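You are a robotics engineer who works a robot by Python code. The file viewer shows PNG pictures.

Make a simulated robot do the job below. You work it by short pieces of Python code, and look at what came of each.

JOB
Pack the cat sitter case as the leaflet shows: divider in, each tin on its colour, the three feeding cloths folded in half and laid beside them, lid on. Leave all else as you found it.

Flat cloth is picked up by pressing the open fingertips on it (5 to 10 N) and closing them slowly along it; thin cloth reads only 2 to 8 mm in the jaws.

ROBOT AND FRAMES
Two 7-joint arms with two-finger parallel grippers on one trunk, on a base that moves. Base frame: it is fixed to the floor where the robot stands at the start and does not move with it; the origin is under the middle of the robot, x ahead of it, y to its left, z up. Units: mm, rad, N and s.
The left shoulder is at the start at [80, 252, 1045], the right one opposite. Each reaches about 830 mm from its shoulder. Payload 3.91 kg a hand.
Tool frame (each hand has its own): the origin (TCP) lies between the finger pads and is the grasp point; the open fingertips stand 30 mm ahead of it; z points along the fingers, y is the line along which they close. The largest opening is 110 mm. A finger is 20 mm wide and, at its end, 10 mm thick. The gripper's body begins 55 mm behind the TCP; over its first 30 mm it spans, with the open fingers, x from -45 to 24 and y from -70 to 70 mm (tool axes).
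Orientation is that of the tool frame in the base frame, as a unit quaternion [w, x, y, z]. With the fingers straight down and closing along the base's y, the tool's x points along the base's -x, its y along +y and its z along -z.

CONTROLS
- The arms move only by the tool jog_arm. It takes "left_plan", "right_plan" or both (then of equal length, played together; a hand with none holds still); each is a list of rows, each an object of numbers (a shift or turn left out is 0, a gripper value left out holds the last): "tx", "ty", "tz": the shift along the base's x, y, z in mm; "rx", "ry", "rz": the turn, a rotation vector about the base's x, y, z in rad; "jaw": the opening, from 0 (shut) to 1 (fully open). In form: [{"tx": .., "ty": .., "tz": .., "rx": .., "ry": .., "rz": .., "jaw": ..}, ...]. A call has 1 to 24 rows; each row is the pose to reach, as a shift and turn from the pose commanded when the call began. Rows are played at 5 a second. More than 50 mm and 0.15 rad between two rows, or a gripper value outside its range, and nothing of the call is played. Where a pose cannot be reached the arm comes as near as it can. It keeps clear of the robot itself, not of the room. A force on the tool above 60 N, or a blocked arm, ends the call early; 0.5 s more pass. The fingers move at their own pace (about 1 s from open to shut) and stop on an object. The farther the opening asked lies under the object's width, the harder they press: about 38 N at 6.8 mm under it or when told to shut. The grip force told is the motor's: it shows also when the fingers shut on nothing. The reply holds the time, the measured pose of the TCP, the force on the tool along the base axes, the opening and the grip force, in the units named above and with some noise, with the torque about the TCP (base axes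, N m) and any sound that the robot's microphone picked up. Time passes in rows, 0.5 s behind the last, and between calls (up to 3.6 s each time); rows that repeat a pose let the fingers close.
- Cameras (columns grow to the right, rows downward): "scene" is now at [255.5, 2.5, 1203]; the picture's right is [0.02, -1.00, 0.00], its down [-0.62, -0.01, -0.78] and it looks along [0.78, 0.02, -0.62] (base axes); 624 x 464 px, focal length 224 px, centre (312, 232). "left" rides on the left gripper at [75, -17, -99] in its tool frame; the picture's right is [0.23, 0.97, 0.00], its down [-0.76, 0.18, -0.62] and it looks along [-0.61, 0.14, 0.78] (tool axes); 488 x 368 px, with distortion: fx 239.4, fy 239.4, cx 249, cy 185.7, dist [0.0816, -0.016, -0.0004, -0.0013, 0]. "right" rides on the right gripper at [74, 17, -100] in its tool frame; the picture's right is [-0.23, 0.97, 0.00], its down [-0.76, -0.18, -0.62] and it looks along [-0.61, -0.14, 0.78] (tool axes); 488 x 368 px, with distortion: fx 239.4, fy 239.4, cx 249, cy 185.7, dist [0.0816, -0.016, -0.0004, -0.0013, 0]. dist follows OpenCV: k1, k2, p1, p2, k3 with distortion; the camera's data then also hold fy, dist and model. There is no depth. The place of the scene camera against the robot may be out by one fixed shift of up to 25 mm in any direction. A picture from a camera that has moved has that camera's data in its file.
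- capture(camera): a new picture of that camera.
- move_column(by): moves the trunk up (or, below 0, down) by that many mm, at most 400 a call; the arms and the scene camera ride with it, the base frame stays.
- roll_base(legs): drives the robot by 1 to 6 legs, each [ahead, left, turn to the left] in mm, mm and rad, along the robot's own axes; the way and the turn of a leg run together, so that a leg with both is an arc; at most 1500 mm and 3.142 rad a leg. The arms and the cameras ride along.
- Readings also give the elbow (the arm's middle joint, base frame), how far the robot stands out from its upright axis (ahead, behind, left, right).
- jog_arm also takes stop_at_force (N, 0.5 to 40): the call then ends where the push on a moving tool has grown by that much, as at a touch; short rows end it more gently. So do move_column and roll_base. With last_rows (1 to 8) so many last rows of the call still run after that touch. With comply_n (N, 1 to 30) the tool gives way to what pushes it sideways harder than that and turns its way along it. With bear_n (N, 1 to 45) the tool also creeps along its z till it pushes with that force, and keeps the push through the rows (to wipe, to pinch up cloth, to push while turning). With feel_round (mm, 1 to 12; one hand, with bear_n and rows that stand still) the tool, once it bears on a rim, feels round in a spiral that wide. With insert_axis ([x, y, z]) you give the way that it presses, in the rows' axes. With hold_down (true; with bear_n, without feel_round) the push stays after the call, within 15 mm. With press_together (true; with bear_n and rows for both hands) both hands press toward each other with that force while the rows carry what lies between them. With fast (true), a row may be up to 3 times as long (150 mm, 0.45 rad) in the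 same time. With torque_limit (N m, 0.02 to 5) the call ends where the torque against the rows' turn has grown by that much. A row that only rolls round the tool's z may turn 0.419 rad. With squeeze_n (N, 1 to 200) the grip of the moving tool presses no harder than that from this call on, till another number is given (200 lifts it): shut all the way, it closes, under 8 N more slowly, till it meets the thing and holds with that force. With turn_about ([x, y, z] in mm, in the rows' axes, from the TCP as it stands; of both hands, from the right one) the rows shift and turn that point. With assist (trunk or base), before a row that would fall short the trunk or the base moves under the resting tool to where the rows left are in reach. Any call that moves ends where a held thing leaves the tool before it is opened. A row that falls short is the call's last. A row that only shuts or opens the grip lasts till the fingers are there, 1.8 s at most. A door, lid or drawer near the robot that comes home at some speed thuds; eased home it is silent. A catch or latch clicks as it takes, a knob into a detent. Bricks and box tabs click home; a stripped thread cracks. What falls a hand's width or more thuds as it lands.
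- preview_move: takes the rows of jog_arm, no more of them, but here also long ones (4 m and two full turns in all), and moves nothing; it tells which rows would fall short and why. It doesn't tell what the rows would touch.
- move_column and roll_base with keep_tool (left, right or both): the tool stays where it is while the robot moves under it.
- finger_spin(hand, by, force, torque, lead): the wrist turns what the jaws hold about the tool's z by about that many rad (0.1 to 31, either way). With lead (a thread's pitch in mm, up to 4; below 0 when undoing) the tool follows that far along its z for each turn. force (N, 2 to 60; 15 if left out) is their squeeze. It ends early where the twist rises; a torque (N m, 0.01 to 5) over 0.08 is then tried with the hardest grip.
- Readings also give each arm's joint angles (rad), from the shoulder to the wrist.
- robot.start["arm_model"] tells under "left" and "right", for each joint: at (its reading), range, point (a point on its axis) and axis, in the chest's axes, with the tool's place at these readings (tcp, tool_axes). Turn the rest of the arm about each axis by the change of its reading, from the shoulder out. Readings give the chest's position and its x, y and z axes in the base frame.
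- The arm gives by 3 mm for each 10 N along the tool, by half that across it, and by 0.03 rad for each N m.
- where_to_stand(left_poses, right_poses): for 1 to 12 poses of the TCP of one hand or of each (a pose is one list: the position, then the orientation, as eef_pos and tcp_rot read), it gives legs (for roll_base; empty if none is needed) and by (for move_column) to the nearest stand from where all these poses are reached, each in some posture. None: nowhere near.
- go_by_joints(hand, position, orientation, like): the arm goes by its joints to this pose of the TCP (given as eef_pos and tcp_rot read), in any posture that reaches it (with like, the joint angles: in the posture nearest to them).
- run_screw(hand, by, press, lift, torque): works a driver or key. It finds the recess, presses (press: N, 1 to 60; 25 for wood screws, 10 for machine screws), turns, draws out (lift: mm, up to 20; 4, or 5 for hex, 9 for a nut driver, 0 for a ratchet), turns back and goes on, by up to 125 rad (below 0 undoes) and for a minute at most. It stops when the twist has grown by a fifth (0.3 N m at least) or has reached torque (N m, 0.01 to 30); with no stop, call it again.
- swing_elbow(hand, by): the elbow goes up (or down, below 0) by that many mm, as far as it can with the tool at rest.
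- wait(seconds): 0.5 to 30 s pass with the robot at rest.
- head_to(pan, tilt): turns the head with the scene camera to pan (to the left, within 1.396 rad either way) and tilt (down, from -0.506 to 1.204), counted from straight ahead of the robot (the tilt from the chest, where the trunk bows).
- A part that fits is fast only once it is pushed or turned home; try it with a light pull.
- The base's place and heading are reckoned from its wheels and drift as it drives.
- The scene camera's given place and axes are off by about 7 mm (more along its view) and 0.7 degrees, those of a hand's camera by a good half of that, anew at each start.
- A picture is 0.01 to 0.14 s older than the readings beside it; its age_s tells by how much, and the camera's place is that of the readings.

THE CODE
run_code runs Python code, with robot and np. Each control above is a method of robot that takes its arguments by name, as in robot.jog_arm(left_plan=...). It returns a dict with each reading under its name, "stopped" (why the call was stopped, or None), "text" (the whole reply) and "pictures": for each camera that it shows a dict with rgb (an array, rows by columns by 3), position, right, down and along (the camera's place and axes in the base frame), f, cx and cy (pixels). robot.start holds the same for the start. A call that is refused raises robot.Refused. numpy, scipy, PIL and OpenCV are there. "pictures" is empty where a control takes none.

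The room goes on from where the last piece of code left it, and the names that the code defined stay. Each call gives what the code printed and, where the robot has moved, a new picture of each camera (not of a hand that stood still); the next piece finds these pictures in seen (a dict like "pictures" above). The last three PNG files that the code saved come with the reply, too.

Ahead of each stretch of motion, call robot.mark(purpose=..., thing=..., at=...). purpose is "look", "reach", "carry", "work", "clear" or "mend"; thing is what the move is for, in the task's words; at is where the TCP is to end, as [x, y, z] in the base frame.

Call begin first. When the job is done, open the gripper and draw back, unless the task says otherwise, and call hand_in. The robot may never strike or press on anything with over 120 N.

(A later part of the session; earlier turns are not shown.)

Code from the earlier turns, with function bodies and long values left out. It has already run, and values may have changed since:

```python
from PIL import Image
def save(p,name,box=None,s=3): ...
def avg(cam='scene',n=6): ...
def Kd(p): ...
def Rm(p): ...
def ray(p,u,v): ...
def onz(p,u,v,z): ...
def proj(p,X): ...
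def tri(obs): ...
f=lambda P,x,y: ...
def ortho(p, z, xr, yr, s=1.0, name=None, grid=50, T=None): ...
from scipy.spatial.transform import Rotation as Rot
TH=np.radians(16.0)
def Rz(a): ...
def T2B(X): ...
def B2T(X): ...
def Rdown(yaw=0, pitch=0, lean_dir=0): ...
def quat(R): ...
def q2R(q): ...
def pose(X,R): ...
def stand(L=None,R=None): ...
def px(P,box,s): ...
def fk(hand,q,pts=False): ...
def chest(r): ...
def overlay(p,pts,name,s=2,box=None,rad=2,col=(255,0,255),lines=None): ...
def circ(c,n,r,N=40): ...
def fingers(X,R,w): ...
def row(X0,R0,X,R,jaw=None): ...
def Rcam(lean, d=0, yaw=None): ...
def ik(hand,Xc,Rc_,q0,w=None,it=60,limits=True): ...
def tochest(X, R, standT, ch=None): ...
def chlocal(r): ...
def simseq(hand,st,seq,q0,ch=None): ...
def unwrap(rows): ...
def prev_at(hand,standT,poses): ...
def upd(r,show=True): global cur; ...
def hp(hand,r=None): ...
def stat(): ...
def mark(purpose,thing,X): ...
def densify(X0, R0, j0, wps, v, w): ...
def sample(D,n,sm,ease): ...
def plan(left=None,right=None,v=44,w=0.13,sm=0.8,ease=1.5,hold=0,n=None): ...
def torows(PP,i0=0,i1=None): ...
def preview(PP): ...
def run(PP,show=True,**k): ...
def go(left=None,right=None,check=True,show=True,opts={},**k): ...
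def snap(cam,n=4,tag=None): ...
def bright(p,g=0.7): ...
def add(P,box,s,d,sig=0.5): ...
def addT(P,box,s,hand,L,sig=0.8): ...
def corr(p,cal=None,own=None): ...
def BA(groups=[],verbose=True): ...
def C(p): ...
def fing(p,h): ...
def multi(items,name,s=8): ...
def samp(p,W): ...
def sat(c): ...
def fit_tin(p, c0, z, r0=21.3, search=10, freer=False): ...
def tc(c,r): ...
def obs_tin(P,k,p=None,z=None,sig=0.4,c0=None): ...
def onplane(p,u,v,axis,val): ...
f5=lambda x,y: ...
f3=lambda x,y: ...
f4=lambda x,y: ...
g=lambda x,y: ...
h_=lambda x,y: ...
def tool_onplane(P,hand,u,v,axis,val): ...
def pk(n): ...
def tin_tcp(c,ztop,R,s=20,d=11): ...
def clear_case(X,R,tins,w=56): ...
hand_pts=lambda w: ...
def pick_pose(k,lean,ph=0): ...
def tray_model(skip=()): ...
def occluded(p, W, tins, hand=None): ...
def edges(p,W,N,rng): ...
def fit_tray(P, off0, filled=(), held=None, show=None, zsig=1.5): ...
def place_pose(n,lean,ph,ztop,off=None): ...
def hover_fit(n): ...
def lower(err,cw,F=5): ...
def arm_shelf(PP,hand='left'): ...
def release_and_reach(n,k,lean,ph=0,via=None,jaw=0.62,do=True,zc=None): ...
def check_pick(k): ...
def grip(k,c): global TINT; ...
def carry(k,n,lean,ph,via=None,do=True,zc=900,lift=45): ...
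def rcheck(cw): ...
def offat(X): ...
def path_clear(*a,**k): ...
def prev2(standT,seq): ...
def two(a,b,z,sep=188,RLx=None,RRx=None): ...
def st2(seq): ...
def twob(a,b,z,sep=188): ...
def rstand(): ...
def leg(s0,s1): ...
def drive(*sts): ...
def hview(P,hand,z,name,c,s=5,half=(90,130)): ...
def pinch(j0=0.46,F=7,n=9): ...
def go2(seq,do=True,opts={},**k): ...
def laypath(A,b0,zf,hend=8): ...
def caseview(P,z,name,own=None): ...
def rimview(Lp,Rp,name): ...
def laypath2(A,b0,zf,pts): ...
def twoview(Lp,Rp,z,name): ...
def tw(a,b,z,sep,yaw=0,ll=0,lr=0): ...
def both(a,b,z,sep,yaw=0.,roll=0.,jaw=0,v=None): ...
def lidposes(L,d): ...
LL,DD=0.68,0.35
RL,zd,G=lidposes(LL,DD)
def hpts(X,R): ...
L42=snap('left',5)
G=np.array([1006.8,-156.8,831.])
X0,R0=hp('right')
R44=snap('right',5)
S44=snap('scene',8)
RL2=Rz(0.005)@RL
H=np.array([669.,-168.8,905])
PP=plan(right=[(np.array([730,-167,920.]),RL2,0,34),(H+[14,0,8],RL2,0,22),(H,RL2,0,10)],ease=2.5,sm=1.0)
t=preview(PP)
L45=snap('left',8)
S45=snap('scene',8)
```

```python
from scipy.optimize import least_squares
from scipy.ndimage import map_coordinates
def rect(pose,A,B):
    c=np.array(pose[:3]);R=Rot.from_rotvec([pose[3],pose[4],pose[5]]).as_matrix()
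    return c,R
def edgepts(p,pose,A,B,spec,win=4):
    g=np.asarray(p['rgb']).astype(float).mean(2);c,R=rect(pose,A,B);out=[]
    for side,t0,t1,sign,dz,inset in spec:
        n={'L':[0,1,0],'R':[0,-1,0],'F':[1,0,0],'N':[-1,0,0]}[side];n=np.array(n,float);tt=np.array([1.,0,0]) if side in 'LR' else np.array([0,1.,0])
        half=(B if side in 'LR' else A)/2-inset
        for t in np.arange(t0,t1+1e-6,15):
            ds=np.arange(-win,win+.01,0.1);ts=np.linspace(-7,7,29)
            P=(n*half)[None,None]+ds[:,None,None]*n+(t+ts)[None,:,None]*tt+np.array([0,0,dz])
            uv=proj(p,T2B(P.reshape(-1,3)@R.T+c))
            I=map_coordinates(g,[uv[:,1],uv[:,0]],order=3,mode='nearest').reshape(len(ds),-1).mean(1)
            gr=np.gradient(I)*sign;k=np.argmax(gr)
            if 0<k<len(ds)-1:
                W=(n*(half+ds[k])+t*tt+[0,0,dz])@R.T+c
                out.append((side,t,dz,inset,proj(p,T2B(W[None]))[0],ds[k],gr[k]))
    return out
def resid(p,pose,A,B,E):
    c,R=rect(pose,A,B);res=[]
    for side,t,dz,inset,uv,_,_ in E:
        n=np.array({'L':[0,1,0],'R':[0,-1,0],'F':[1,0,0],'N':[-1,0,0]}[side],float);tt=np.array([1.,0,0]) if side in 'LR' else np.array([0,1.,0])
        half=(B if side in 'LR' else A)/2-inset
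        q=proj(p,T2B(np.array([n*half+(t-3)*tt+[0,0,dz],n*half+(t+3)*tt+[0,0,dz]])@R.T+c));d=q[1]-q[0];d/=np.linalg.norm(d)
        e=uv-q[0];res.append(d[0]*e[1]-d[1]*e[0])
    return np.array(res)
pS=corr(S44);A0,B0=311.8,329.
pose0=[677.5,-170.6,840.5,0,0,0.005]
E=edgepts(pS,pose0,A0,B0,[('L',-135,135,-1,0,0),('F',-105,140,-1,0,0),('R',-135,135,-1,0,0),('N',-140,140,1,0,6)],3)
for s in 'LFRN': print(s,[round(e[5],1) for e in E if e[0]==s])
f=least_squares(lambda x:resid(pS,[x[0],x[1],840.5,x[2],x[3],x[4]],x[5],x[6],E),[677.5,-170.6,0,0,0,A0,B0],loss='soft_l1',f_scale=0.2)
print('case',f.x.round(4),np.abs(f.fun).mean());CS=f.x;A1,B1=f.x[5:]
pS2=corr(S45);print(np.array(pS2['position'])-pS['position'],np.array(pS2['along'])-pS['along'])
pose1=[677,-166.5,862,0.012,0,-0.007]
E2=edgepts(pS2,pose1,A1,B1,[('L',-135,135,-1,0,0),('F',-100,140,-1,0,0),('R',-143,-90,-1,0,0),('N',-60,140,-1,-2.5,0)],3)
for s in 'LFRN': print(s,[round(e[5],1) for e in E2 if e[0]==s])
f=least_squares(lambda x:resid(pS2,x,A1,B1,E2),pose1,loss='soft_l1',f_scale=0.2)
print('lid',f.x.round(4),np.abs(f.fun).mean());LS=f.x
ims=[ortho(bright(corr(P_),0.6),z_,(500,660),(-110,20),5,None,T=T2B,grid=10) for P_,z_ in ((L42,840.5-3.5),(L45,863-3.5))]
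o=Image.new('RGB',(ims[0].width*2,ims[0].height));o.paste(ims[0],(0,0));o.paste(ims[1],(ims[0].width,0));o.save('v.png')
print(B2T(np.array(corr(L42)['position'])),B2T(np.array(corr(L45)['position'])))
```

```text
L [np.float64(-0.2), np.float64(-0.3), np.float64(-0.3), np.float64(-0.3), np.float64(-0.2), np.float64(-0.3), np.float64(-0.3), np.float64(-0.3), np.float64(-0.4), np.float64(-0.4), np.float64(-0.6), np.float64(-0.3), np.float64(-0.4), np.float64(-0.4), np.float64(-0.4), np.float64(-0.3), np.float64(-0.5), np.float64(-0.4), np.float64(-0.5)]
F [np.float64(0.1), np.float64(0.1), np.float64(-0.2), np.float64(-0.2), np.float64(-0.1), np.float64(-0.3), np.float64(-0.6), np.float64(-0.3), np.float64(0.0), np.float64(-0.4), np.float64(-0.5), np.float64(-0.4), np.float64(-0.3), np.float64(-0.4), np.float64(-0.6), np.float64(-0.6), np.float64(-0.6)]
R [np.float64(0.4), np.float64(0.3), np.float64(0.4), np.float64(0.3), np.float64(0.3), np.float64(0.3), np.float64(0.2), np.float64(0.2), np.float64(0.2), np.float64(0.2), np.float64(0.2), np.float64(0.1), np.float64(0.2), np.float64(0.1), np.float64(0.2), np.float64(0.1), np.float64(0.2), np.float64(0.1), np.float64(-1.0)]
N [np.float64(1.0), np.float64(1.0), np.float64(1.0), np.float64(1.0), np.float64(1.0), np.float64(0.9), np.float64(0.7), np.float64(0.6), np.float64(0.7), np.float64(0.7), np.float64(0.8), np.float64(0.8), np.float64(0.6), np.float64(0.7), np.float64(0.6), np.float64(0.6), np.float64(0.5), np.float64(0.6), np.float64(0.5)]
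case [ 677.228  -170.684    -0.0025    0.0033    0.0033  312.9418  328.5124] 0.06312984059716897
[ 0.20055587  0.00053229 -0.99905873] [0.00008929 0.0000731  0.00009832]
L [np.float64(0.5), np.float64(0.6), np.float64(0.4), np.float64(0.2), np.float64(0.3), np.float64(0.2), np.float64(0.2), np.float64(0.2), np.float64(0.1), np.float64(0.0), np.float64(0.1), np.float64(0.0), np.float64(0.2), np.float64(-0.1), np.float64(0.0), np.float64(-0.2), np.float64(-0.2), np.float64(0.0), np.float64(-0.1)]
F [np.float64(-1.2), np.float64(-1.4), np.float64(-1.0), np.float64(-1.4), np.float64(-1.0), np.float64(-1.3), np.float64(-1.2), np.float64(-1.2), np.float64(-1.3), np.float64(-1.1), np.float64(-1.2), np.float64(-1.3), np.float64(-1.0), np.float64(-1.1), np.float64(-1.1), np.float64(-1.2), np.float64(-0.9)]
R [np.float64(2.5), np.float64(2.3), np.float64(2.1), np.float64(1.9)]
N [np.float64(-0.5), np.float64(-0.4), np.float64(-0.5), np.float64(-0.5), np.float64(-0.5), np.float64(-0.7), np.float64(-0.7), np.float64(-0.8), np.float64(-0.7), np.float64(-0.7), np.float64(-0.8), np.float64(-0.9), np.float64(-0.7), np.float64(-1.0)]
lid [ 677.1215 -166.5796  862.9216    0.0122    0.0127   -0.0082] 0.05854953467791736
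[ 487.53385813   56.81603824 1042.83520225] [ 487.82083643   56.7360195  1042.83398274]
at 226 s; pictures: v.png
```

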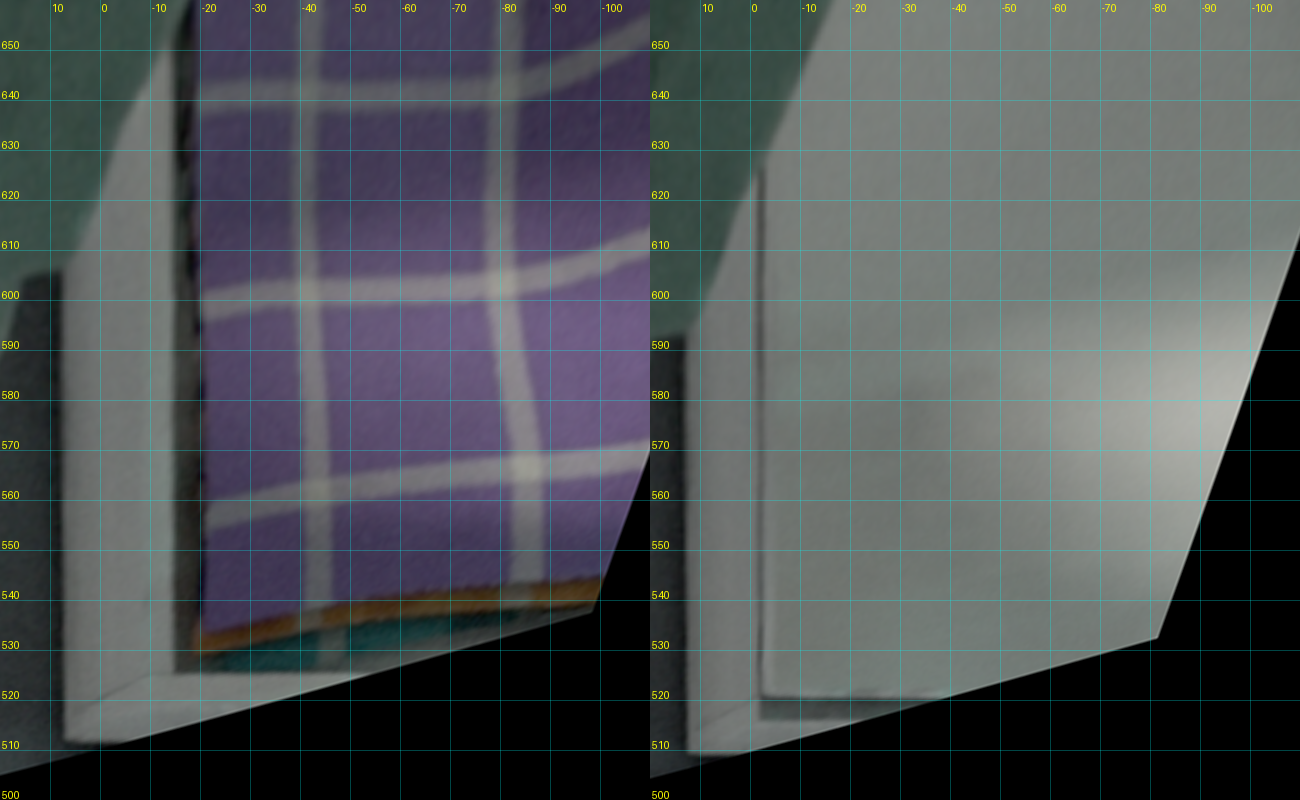

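```python
Xc,Rc_=hp('right')
dR=Rz(TH)@Rot.from_rotvec([-0.0147,-0.0094,0.0115]).as_matrix()@Rz(-TH)
RL3=dR@Rc_;T3=np.array([669.0,-172.7,0])
mark('carry','lid',T3+[0,0,887])
PP={'right':[(np.array([669.1,-171.5,903]),Rot.from_matrix([Rc_,RL3,RL3]).mean().as_matrix(),0)]+[(T3+[0,0,z_],RL3,0) for z_ in (901,899,897,895,893,891.5,890,888.5,887,885.5,884,882.5,881)]}
r=run(PP,stop_at_force=8);print(r['text'])
```

```text
t 228.9 stopped: stopped in row 14 (right hand): the force on the tool changed by as much as was asked; the commanded pose now lies on the row's line, as far along as the tool got
left [555.7  71.8 945. ] z [-0.003 -0.004 -1.   ] y [ 0.     1.    -0.004] F [-0.1  0.3  0.5] M [-0.05 -0.02  0.  ] w 50.0 ff 0.1
   q [ 2.26  0.76 -1.32  2.41  1.87 -1.72  1.68] elb [ 561.  376. 1079.]
right [ 669.2 -172.5  888.5] z [ 0.593  0.209 -0.777] y [ 0.349 -0.937  0.014] F [-0.3 -0.4 -2.6] M [ 0.01 -0.02 -0.01] w 33.1 ff 38.2
   q [ 2.1   0.67 -1.55  2.42 -2.28  1.49  1.41] elb [ 583. -520. 1030.]
right joints allow a turn about the tool's z of: [2.094, -4.887]
stopped in row 14 (right hand): the force on the tool changed by as much as was asked; the commanded pose now lies on the row's line, as far along as the tool got
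t: 228.9
left_eef_pos: [514.4, 222.2, 945.0]
left_tcp_rot: [-0.001, -0.139, 0.99, -0.002]
left_contact_force: [-0.2, 0.3, 0.5]
left_wrist_torque: [-0.04, -0.03, 0.0]
left_gripper_width: 50.0
left_finger_force: 0.1
left_joint angles: [2.265, 0.763, -1.321, 2.41, 1.873, -1.721, 1.681]
left_elbow: [435.1, 516.3, 1079.2]
right_eef_pos: [690.8, 18.6, 888.5]
right_tcp_rot: [-0.098, 0.895, 0.297, 0.319]
right_contact_force: [-0.2, -0.5, -2.6]
right_wrist_torque: [0.02, -0.02, -0.01]
right_gripper_width: 33.1
right_finger_force: 38.2
right_joint angles: [2.105, 0.67, -1.548, 2.424, -2.276, 1.492, 1.412]
right_elbow: [704.0, -339.0, 1029.9]
right joints allow a turn about the tool's z of: [2.094, -4.887]
trunk travel left (down, up): [-304.0, 210.0]
robot x, y, heading: [237.8, -23.1, 0.283]
stands out: [480.0, 320.0, 530.0, 500.0]
chest position: [299.1, -3.1, 1053.7]
chest axes: [[0.802, 0.2318, -0.5504], [-0.2776, 0.9607, 0.0001], [0.5288, 0.1528, 0.8349]]
head pan, tilt: [0.25, 0.86]
stopped in row 14 (right hand): the force on the tool changed by as much as was asked; the commanded pose now lies on the row's line, as far along as the tool got
at 229 s; pictures: scene, right
```

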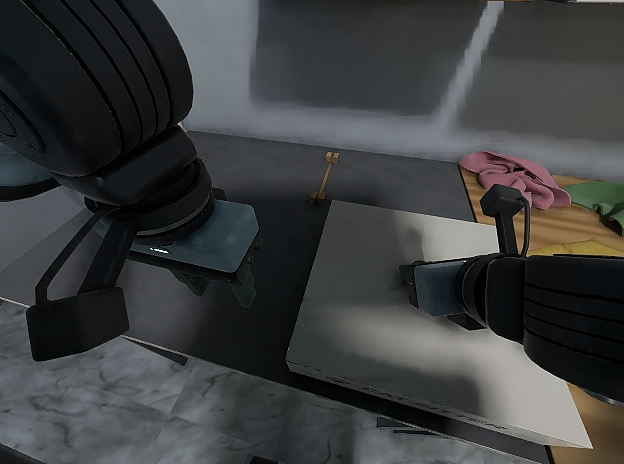

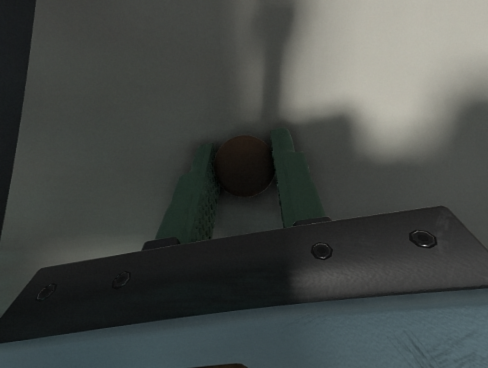

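```python
L46=snap('left',8);S46=snap('scene',8)
def lidfit(S,pose1):
    p=corr(S)
    for it in range(2):
        E2=edgepts(p,pose1,A1,B1,[('L',-135,135,-1,0,0),('F',-100,140,-1,0,0),('R',-143,-90,-1,0,0)],3)
        f=least_squares(lambda x:np.r_[resid(p,x,A1,B1,E2),(x[4]-0.0033)*10],pose1,loss='soft_l1',f_scale=0.2);pose1=f.x
    print('lid',f.x.round(4),np.abs(f.fun).mean());return f.x
lidfit(S46,[677.2,-170.7,846,0,0,0.003]);print('case',CS.round(4))
save(bright(L46,0.6),'l.png',(60,0,220,170),6)
save(bright(S46,0.6),'s.png',(270,330,610,464),4)
```

```text
lid [ 677.7842 -170.3121  846.2435   -0.0023    0.0037    0.0012] 0.04152469252240873
case [ 677.228  -170.684    -0.0025    0.0033    0.0033  312.9418  328.5124]
at 229 s; pictures: l.png, s.png
```

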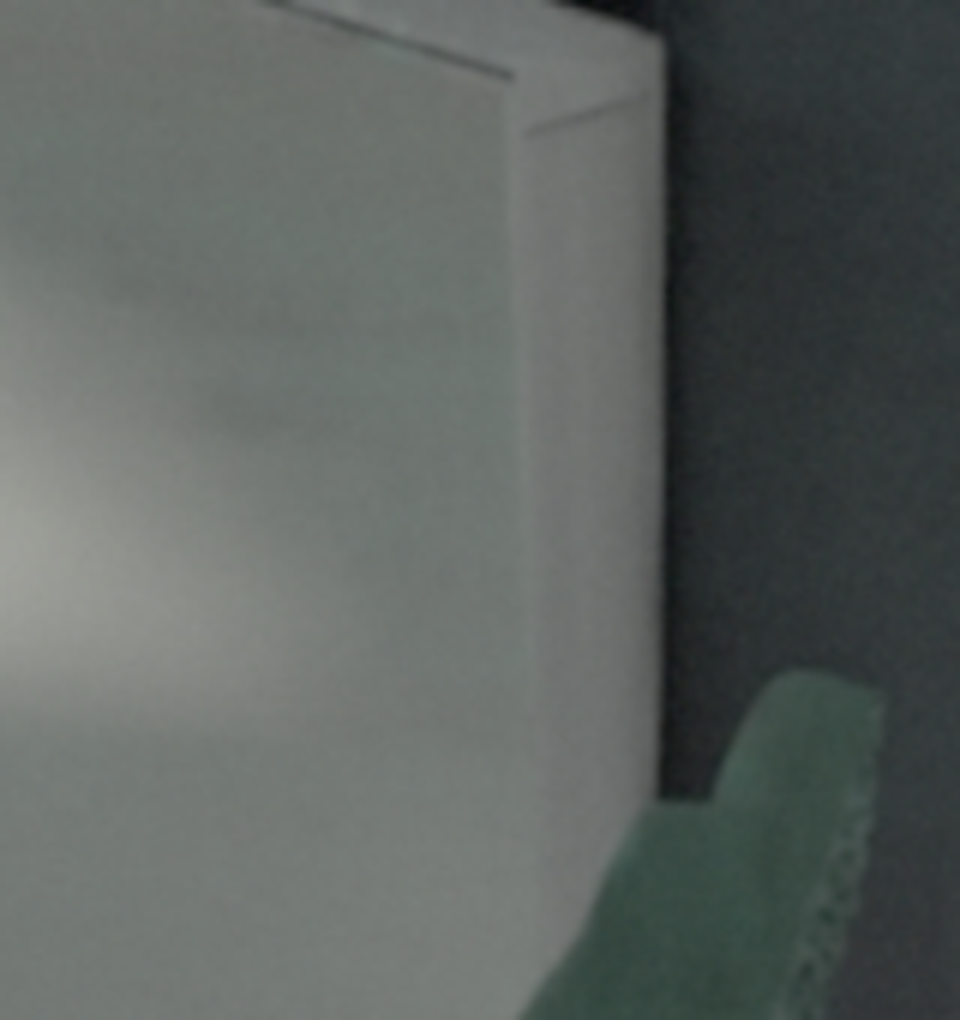

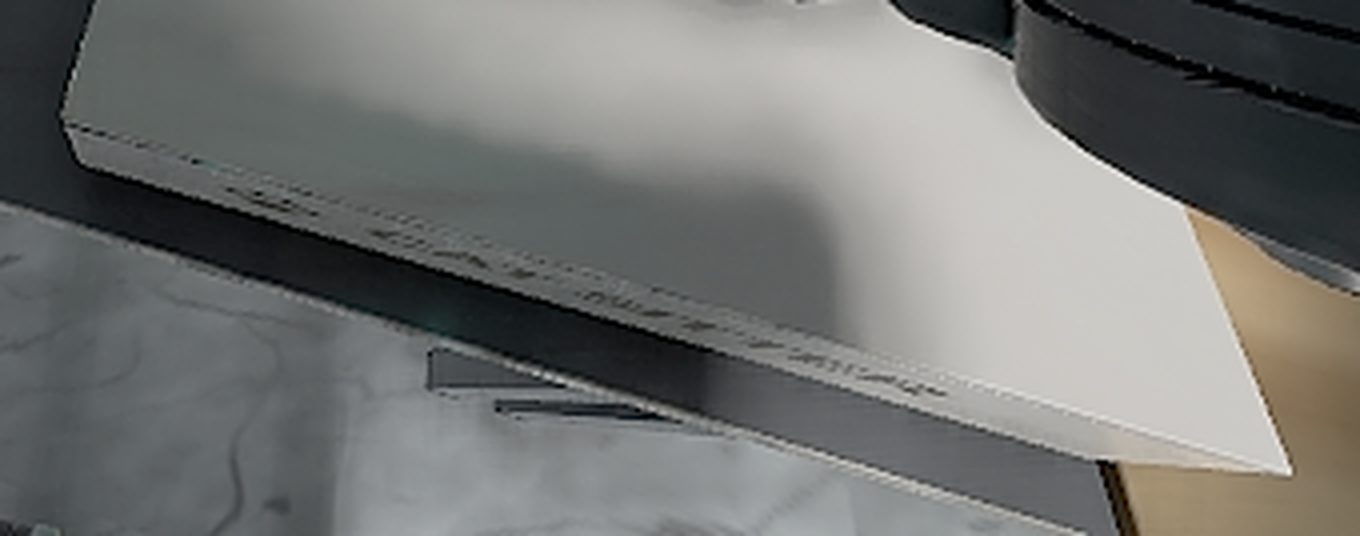

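```python
mark('work','lid',T3+[0,0,887])
r=robot.jog_arm(right_plan=[{'tz':-z_} for z_ in (2,4,6,7.5,9,10.5,12,13.5,15)],stop_at_force=28);upd(r)
print(r['text'][:200], [k for k in r if 'sound' in k])
S47=snap('scene',8);lidfit(S47,[677.2,-170.7,846,0,0,0.003])
```

```text
t 231.3 stopped: stopped in row 9 (right hand): the force on the tool changed by as much as was asked; the commanded pose now lies on the row's line, as far along as the tool got
left [555.7  72.  945.2] z [-0.003 -0.004 -1.   ] y [ 0.     1.    -0.004] F [-0.1  0.5  0.7] M [-0.08 -0.01  0.  ] w 50.0 ff 0.1
   q [ 2.26  0.76 -1.32  2.41  1.87 -1.72  1.68] elb [ 561.  376. 1079.]
right [ 669.6 -172.2  888.1] z [ 0.601  0.212 -0.771] y [ 0.351 -0.936  0.016] F [0.7 0.3 0. ] M [-0.04 -0.04  0.  ] w 33.1 ff 38.0
   q [ 2.09  0.67 -1.54  2.43 -2.29  1.5   1.41] elb [ 583. -520. 1026.]
right joints allow a turn about the tool's z of: [2.094, -4.887]
stopped in row 9 (right hand): the force on the tool changed by as much as was asked; the commanded pose now lies on the row's line, as far along as the tool got
t: 231.3
left_eef_pos: [514.3, 222.4, 945.2]
left_tcp_rot: [-0.001, -0.139, 0.99, -0.002]
left_contact_force: [-0.2, 0.5, 0.7]
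left_wrist_torque: [-0.07, -0.03, 0.0]
left_gripper_width: 50.0
left_fing []
lid [ 679.9775 -169.9373  845.6273   -0.0019    0.0089    0.0021] 0.05001120323020639
at 231 s; pictures: scene
```

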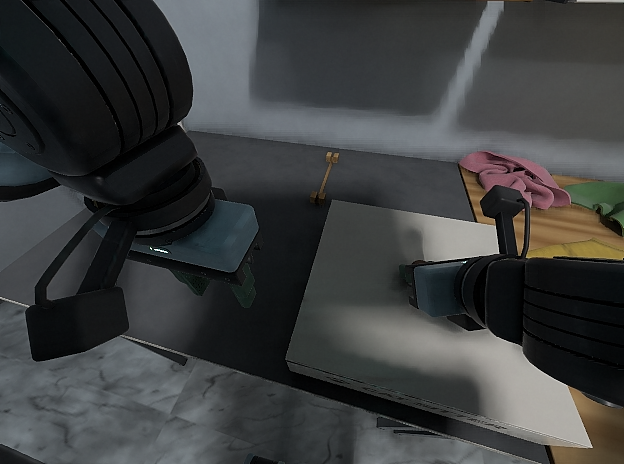

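```python
L47=snap('left',10);S47=snap('scene',10)
ims=[ortho(bright(corr(P_),0.6),846-3.5,(500,580),(-50,20),7,None,T=T2B,grid=10) for P_ in (L42,L46,L47)]
o=Image.new('RGB',(ims[0].width*3,ims[0].height))
for i,im in enumerate(ims): o.paste(im,(ims[0].width*i,0))
o.save('v.png')
ims=[ortho(bright(corr(P_),0.7),846,(495,850),(-350,10),2,None,T=T2B,grid=20) for P_ in (S46,S47)]
o=Image.new('RGB',(ims[0].width*2,ims[0].height))
for i,im in enumerate(ims): o.paste(im,(ims[0].width*i,0))
o.save('s.png')
for S in (S46,S47):
    p=corr(S);E2=edgepts(p,[677.2,-170.7,846,-0.0025,0.0033,0.0033],A1,B1,[('L',-135,135,-1,0,0),('F',-100,140,-1,0,0),('R',-143,-90,-1,0,0),('N',30,140,-1,-67,0)],4)
    for s in 'LFRN': print(s,[round(float(e[5]),1) for e in E2 if e[0]==s])
    print(B2T(np.array(p['position'])),p['along'])
```

```text
L [0.9, 0.6, 0.6, 0.7, 0.6, 0.6, 0.5, 0.5, 0.5, 0.3, 0.3, 0.3, 0.5, 0.2, 0.4, 0.7, 0.0, 0.2, 0.1]
F [0.5, 0.8, 0.7, 0.6, 0.9, 0.8, 0.6, 0.6, 1.0, 0.8, 0.9, 0.8, 1.0, 1.2, 1.2, 1.0, 1.1]
R [-0.4, -0.4, -0.4, -0.3]
N [0.0, 0.0, 0.0, 0.0, 0.0, 0.0, -0.1, 0.0]
[ 468.83823548  -55.32825234 1162.00814559] [ 0.56418497  0.32947854 -0.75705958]
L [1.1, 0.9, 0.9, 0.9, 0.8, 0.9, 0.8, 0.7, 0.8, 0.7, 0.5, 0.5, 0.5, 0.5, 0.8, 0.7, 0.5, 0.6, 0.4]
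F [1.2, 1.3, 1.1, 1.2, 1.4, 1.2, 1.2, 1.3, 1.5, 1.3, 1.4, 1.3, 1.6, 1.7, 1.6, 1.4, 1.7]
R [-0.6, -0.6, -0.7, -0.6]
N [-0.1, 0.0, -0.1, -0.1, -0.1, -0.1, -0.1, -0.1]
[ 468.76997104  -55.20460052 1162.00844154] [ 0.56425294  0.32947799 -0.75700916]
at 231 s; pictures: v.png, s.png
```

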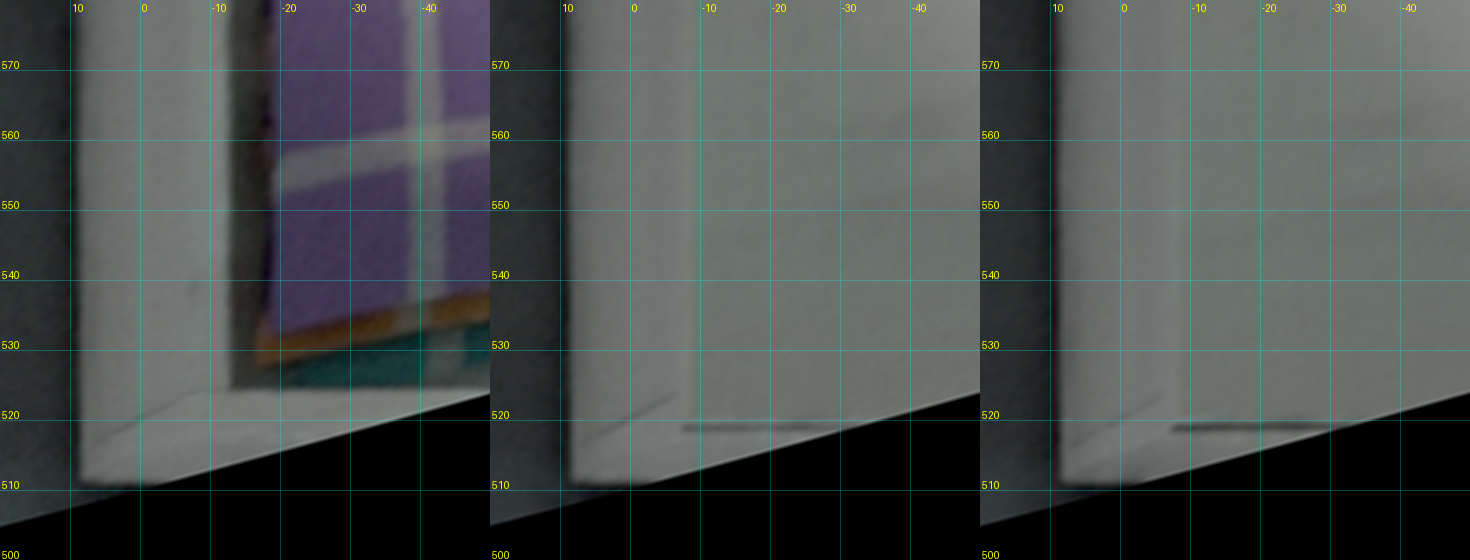

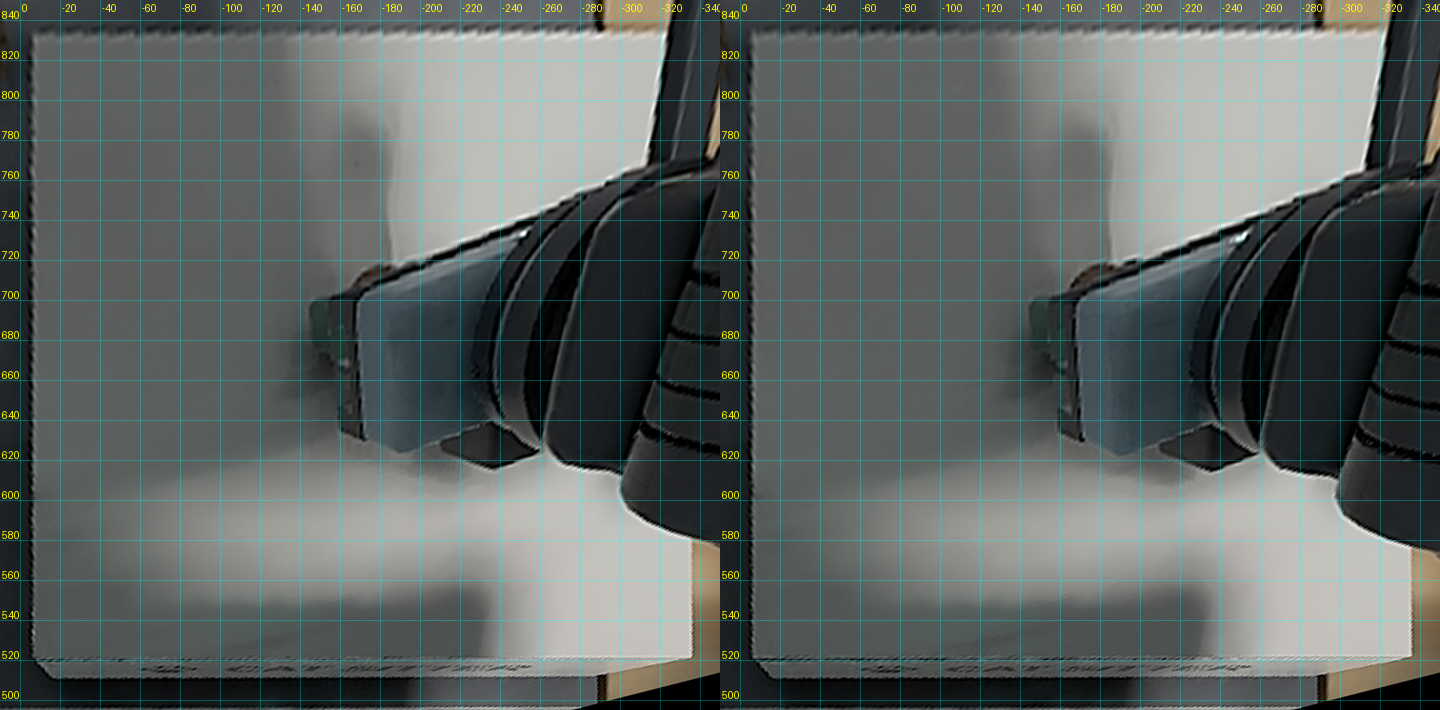

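```python
Xc,Rc_=hp('right');zd=(Rz(-TH)@Rc_)[:,2]
END=np.array([625,-265,1005.])
PP=plan(right=[(Xc,Rc_,0.55,1),(Xc+[0,0,1.3],Rc_,0.6,1),(Xc-zd*22+[0,0,25],Rc_,0.65,18),(END,Rc_,0.7,34)],ease=1,sm=0.5)
t=preview(PP);print(t)
for x in PP['right']: print(x[0].round(0),round(x[2],2))
assert 'every row' in t
mark('clear','lid',END)
r=run(PP)
S48=snap('scene',8);L48=snap('left',8);R48=snap('right',6)
save(bright(S48,0.7),'s.png',None,2)
p=corr(S48);E2=edgepts(p,[677.2,-170.7,846,-0.0025,0.0033,0.0033],A1,B1,[('L',-135,135,-1,0,0),('F',-100,140,-1,0,0),('R',-143,140,-1,0,0),('N',30,140,-1,-67,0)],4)
for s in 'LFRN': print(s,[round(float(e[5]),1) for e in E2 if e[0]==s])
```

```text
n=9 right hand would fall short: row 6, 7, 8, 9 (row 6: joint 4 at its end (1 is at the shoulder); short by 8.0 mm and 0.0 rad; the last pose is in reach with the trunk moved by -50.0 mm; with assist the robot looks for a place from which the rows are in reach)
[ 670. -172.  889.] 0.57
[ 668. -173.  893.] 0.6
[ 664. -174.  906.] 0.62
[ 659. -176.  921.] 0.64
[ 653. -186.  938.] 0.65
[ 645. -208.  956.] 0.67
[ 638. -230.  975.] 0.68
[ 630. -251.  993.] 0.69
[ 625. -265. 1005.] 0.7
Traceback (most recent call last):
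  File "code110", line 6, in <module>
    assert 'every row' in t
           ^^^^^^^^^^^^^^^^
AssertionError
at 231 s; pictures: scene
```

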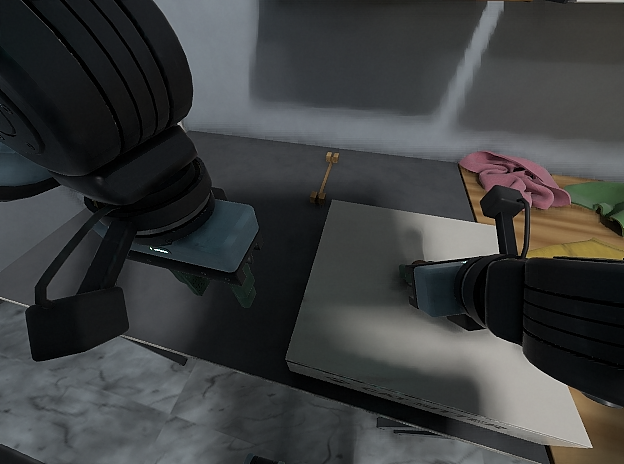

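```python
END=np.array([680,-265,1005.])
PP=plan(right=[(Xc-zd*8+[0,0,35],Rc_,0.62,16),(END,Rcam(0.5,DD),0.7,34)],ease=1.2,sm=0.8)
PP['right']=[(Xc,Rc_,0.58)]+[(x[0],x[1],max(x[2],0.62)) for x in PP['right']]
t=preview(PP);print(t,arm_shelf(PP,'right'))
assert 'every row' in t
mark('clear','lid',END)
r=run(PP)
S48=snap('scene',8);L48=snap('left',8);R48=snap('right',6)
save(bright(S48,0.7),'s.png',None,2)
p=corr(S48);E2=edgepts(p,[677.2,-170.7,846,-0.0025,0.0033,0.0033],A1,B1,[('L',-135,135,-1,0,0),('F',-100,140,-1,0,0),('R',-143,140,-1,0,0),('N',30,140,-1,-67,0)],4)
for s in 'LFRN': print(s,[round(float(e[5]),1) for e in E2 if e[0]==s])
```

```text
n=9 every row is in reach 206.0
t 235.0 stopped: None
left [555.7  71.8 945.1] z [-0.003 -0.004 -1.   ] y [ 0.     1.    -0.004] F [-0.2  0.6  0.6] M [-0.08 -0.03  0.  ] w 50.0 ff 0.1
   q [ 2.26  0.76 -1.32  2.41  1.87 -1.72  1.68] elb [ 561.  376. 1079.]
right [ 679.7 -265.7 1004.6] z [ 0.441  0.16  -0.883] y [ 0.346 -0.938  0.002] F [-0.1 -0.2  0.3] M [0.02 0.02 0.02] w 76.0 ff 0.0
   q [ 2.31  0.92 -1.28  2.28 -1.64  1.57  1.02] elb [ 524. -584. 1087.]
right joints allow a turn about the tool's z of: [1.92, -4.014]
L [1.0, 0.7, 0.7, 0.8, 0.9, 0.9, 0.7, 0.6, 0.9, 0.6, 0.5, 0.4, 0.4, 0.5, 0.6, 0.5, 0.5, 0.4, 0.5]
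F [1.4, 1.3, 1.2, 1.5, 1.5, 1.2, 1.3, 1.5, 1.5, 1.3, 1.4, 1.6, 1.8, 1.7, 1.7, 1.7, 1.7]
R [-0.6, -0.6, -0.6, -0.5, -0.4, -0.4, -0.4, -0.3, -0.2, -0.2, -0.1, 0.0, 0.1, 0.1, 0.2, 0.2, 0.4, 3.3, 0.8]
N [-0.1, 0.0, -0.1, -0.1, -0.1, 0.0, -0.1, 0.0]
at 235 s; pictures: scene, right, s.png
```

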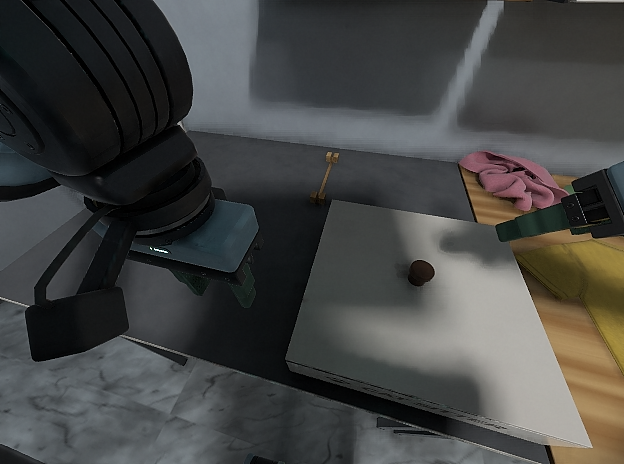

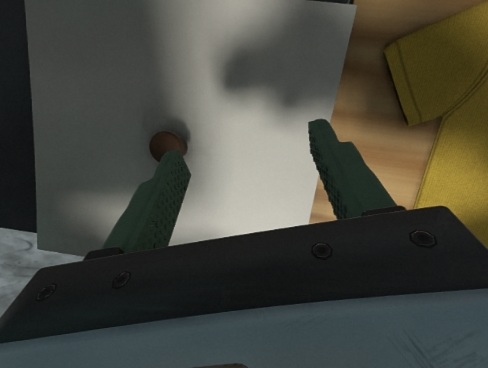

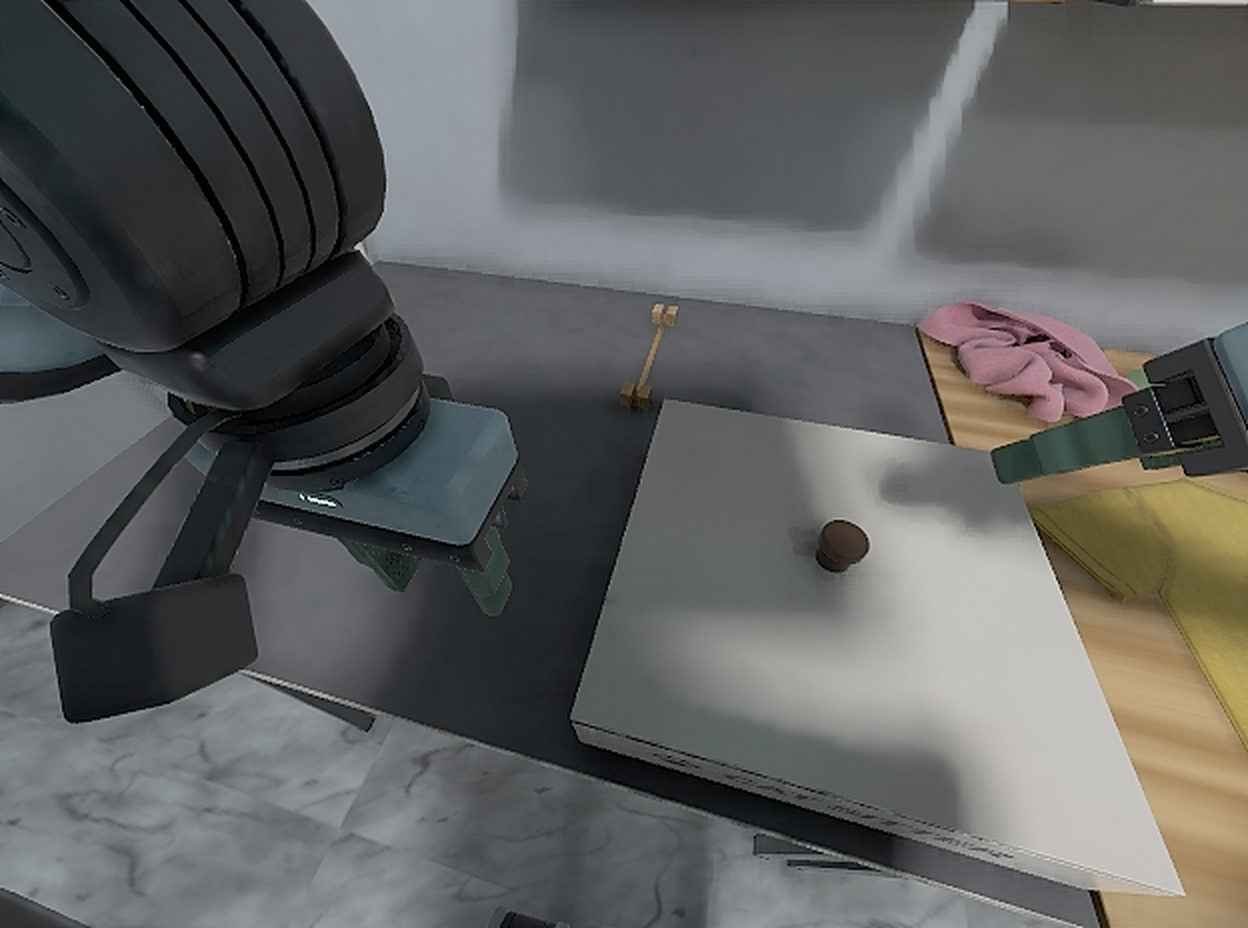

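Request:
hand_in()

```text
Handed in.
```

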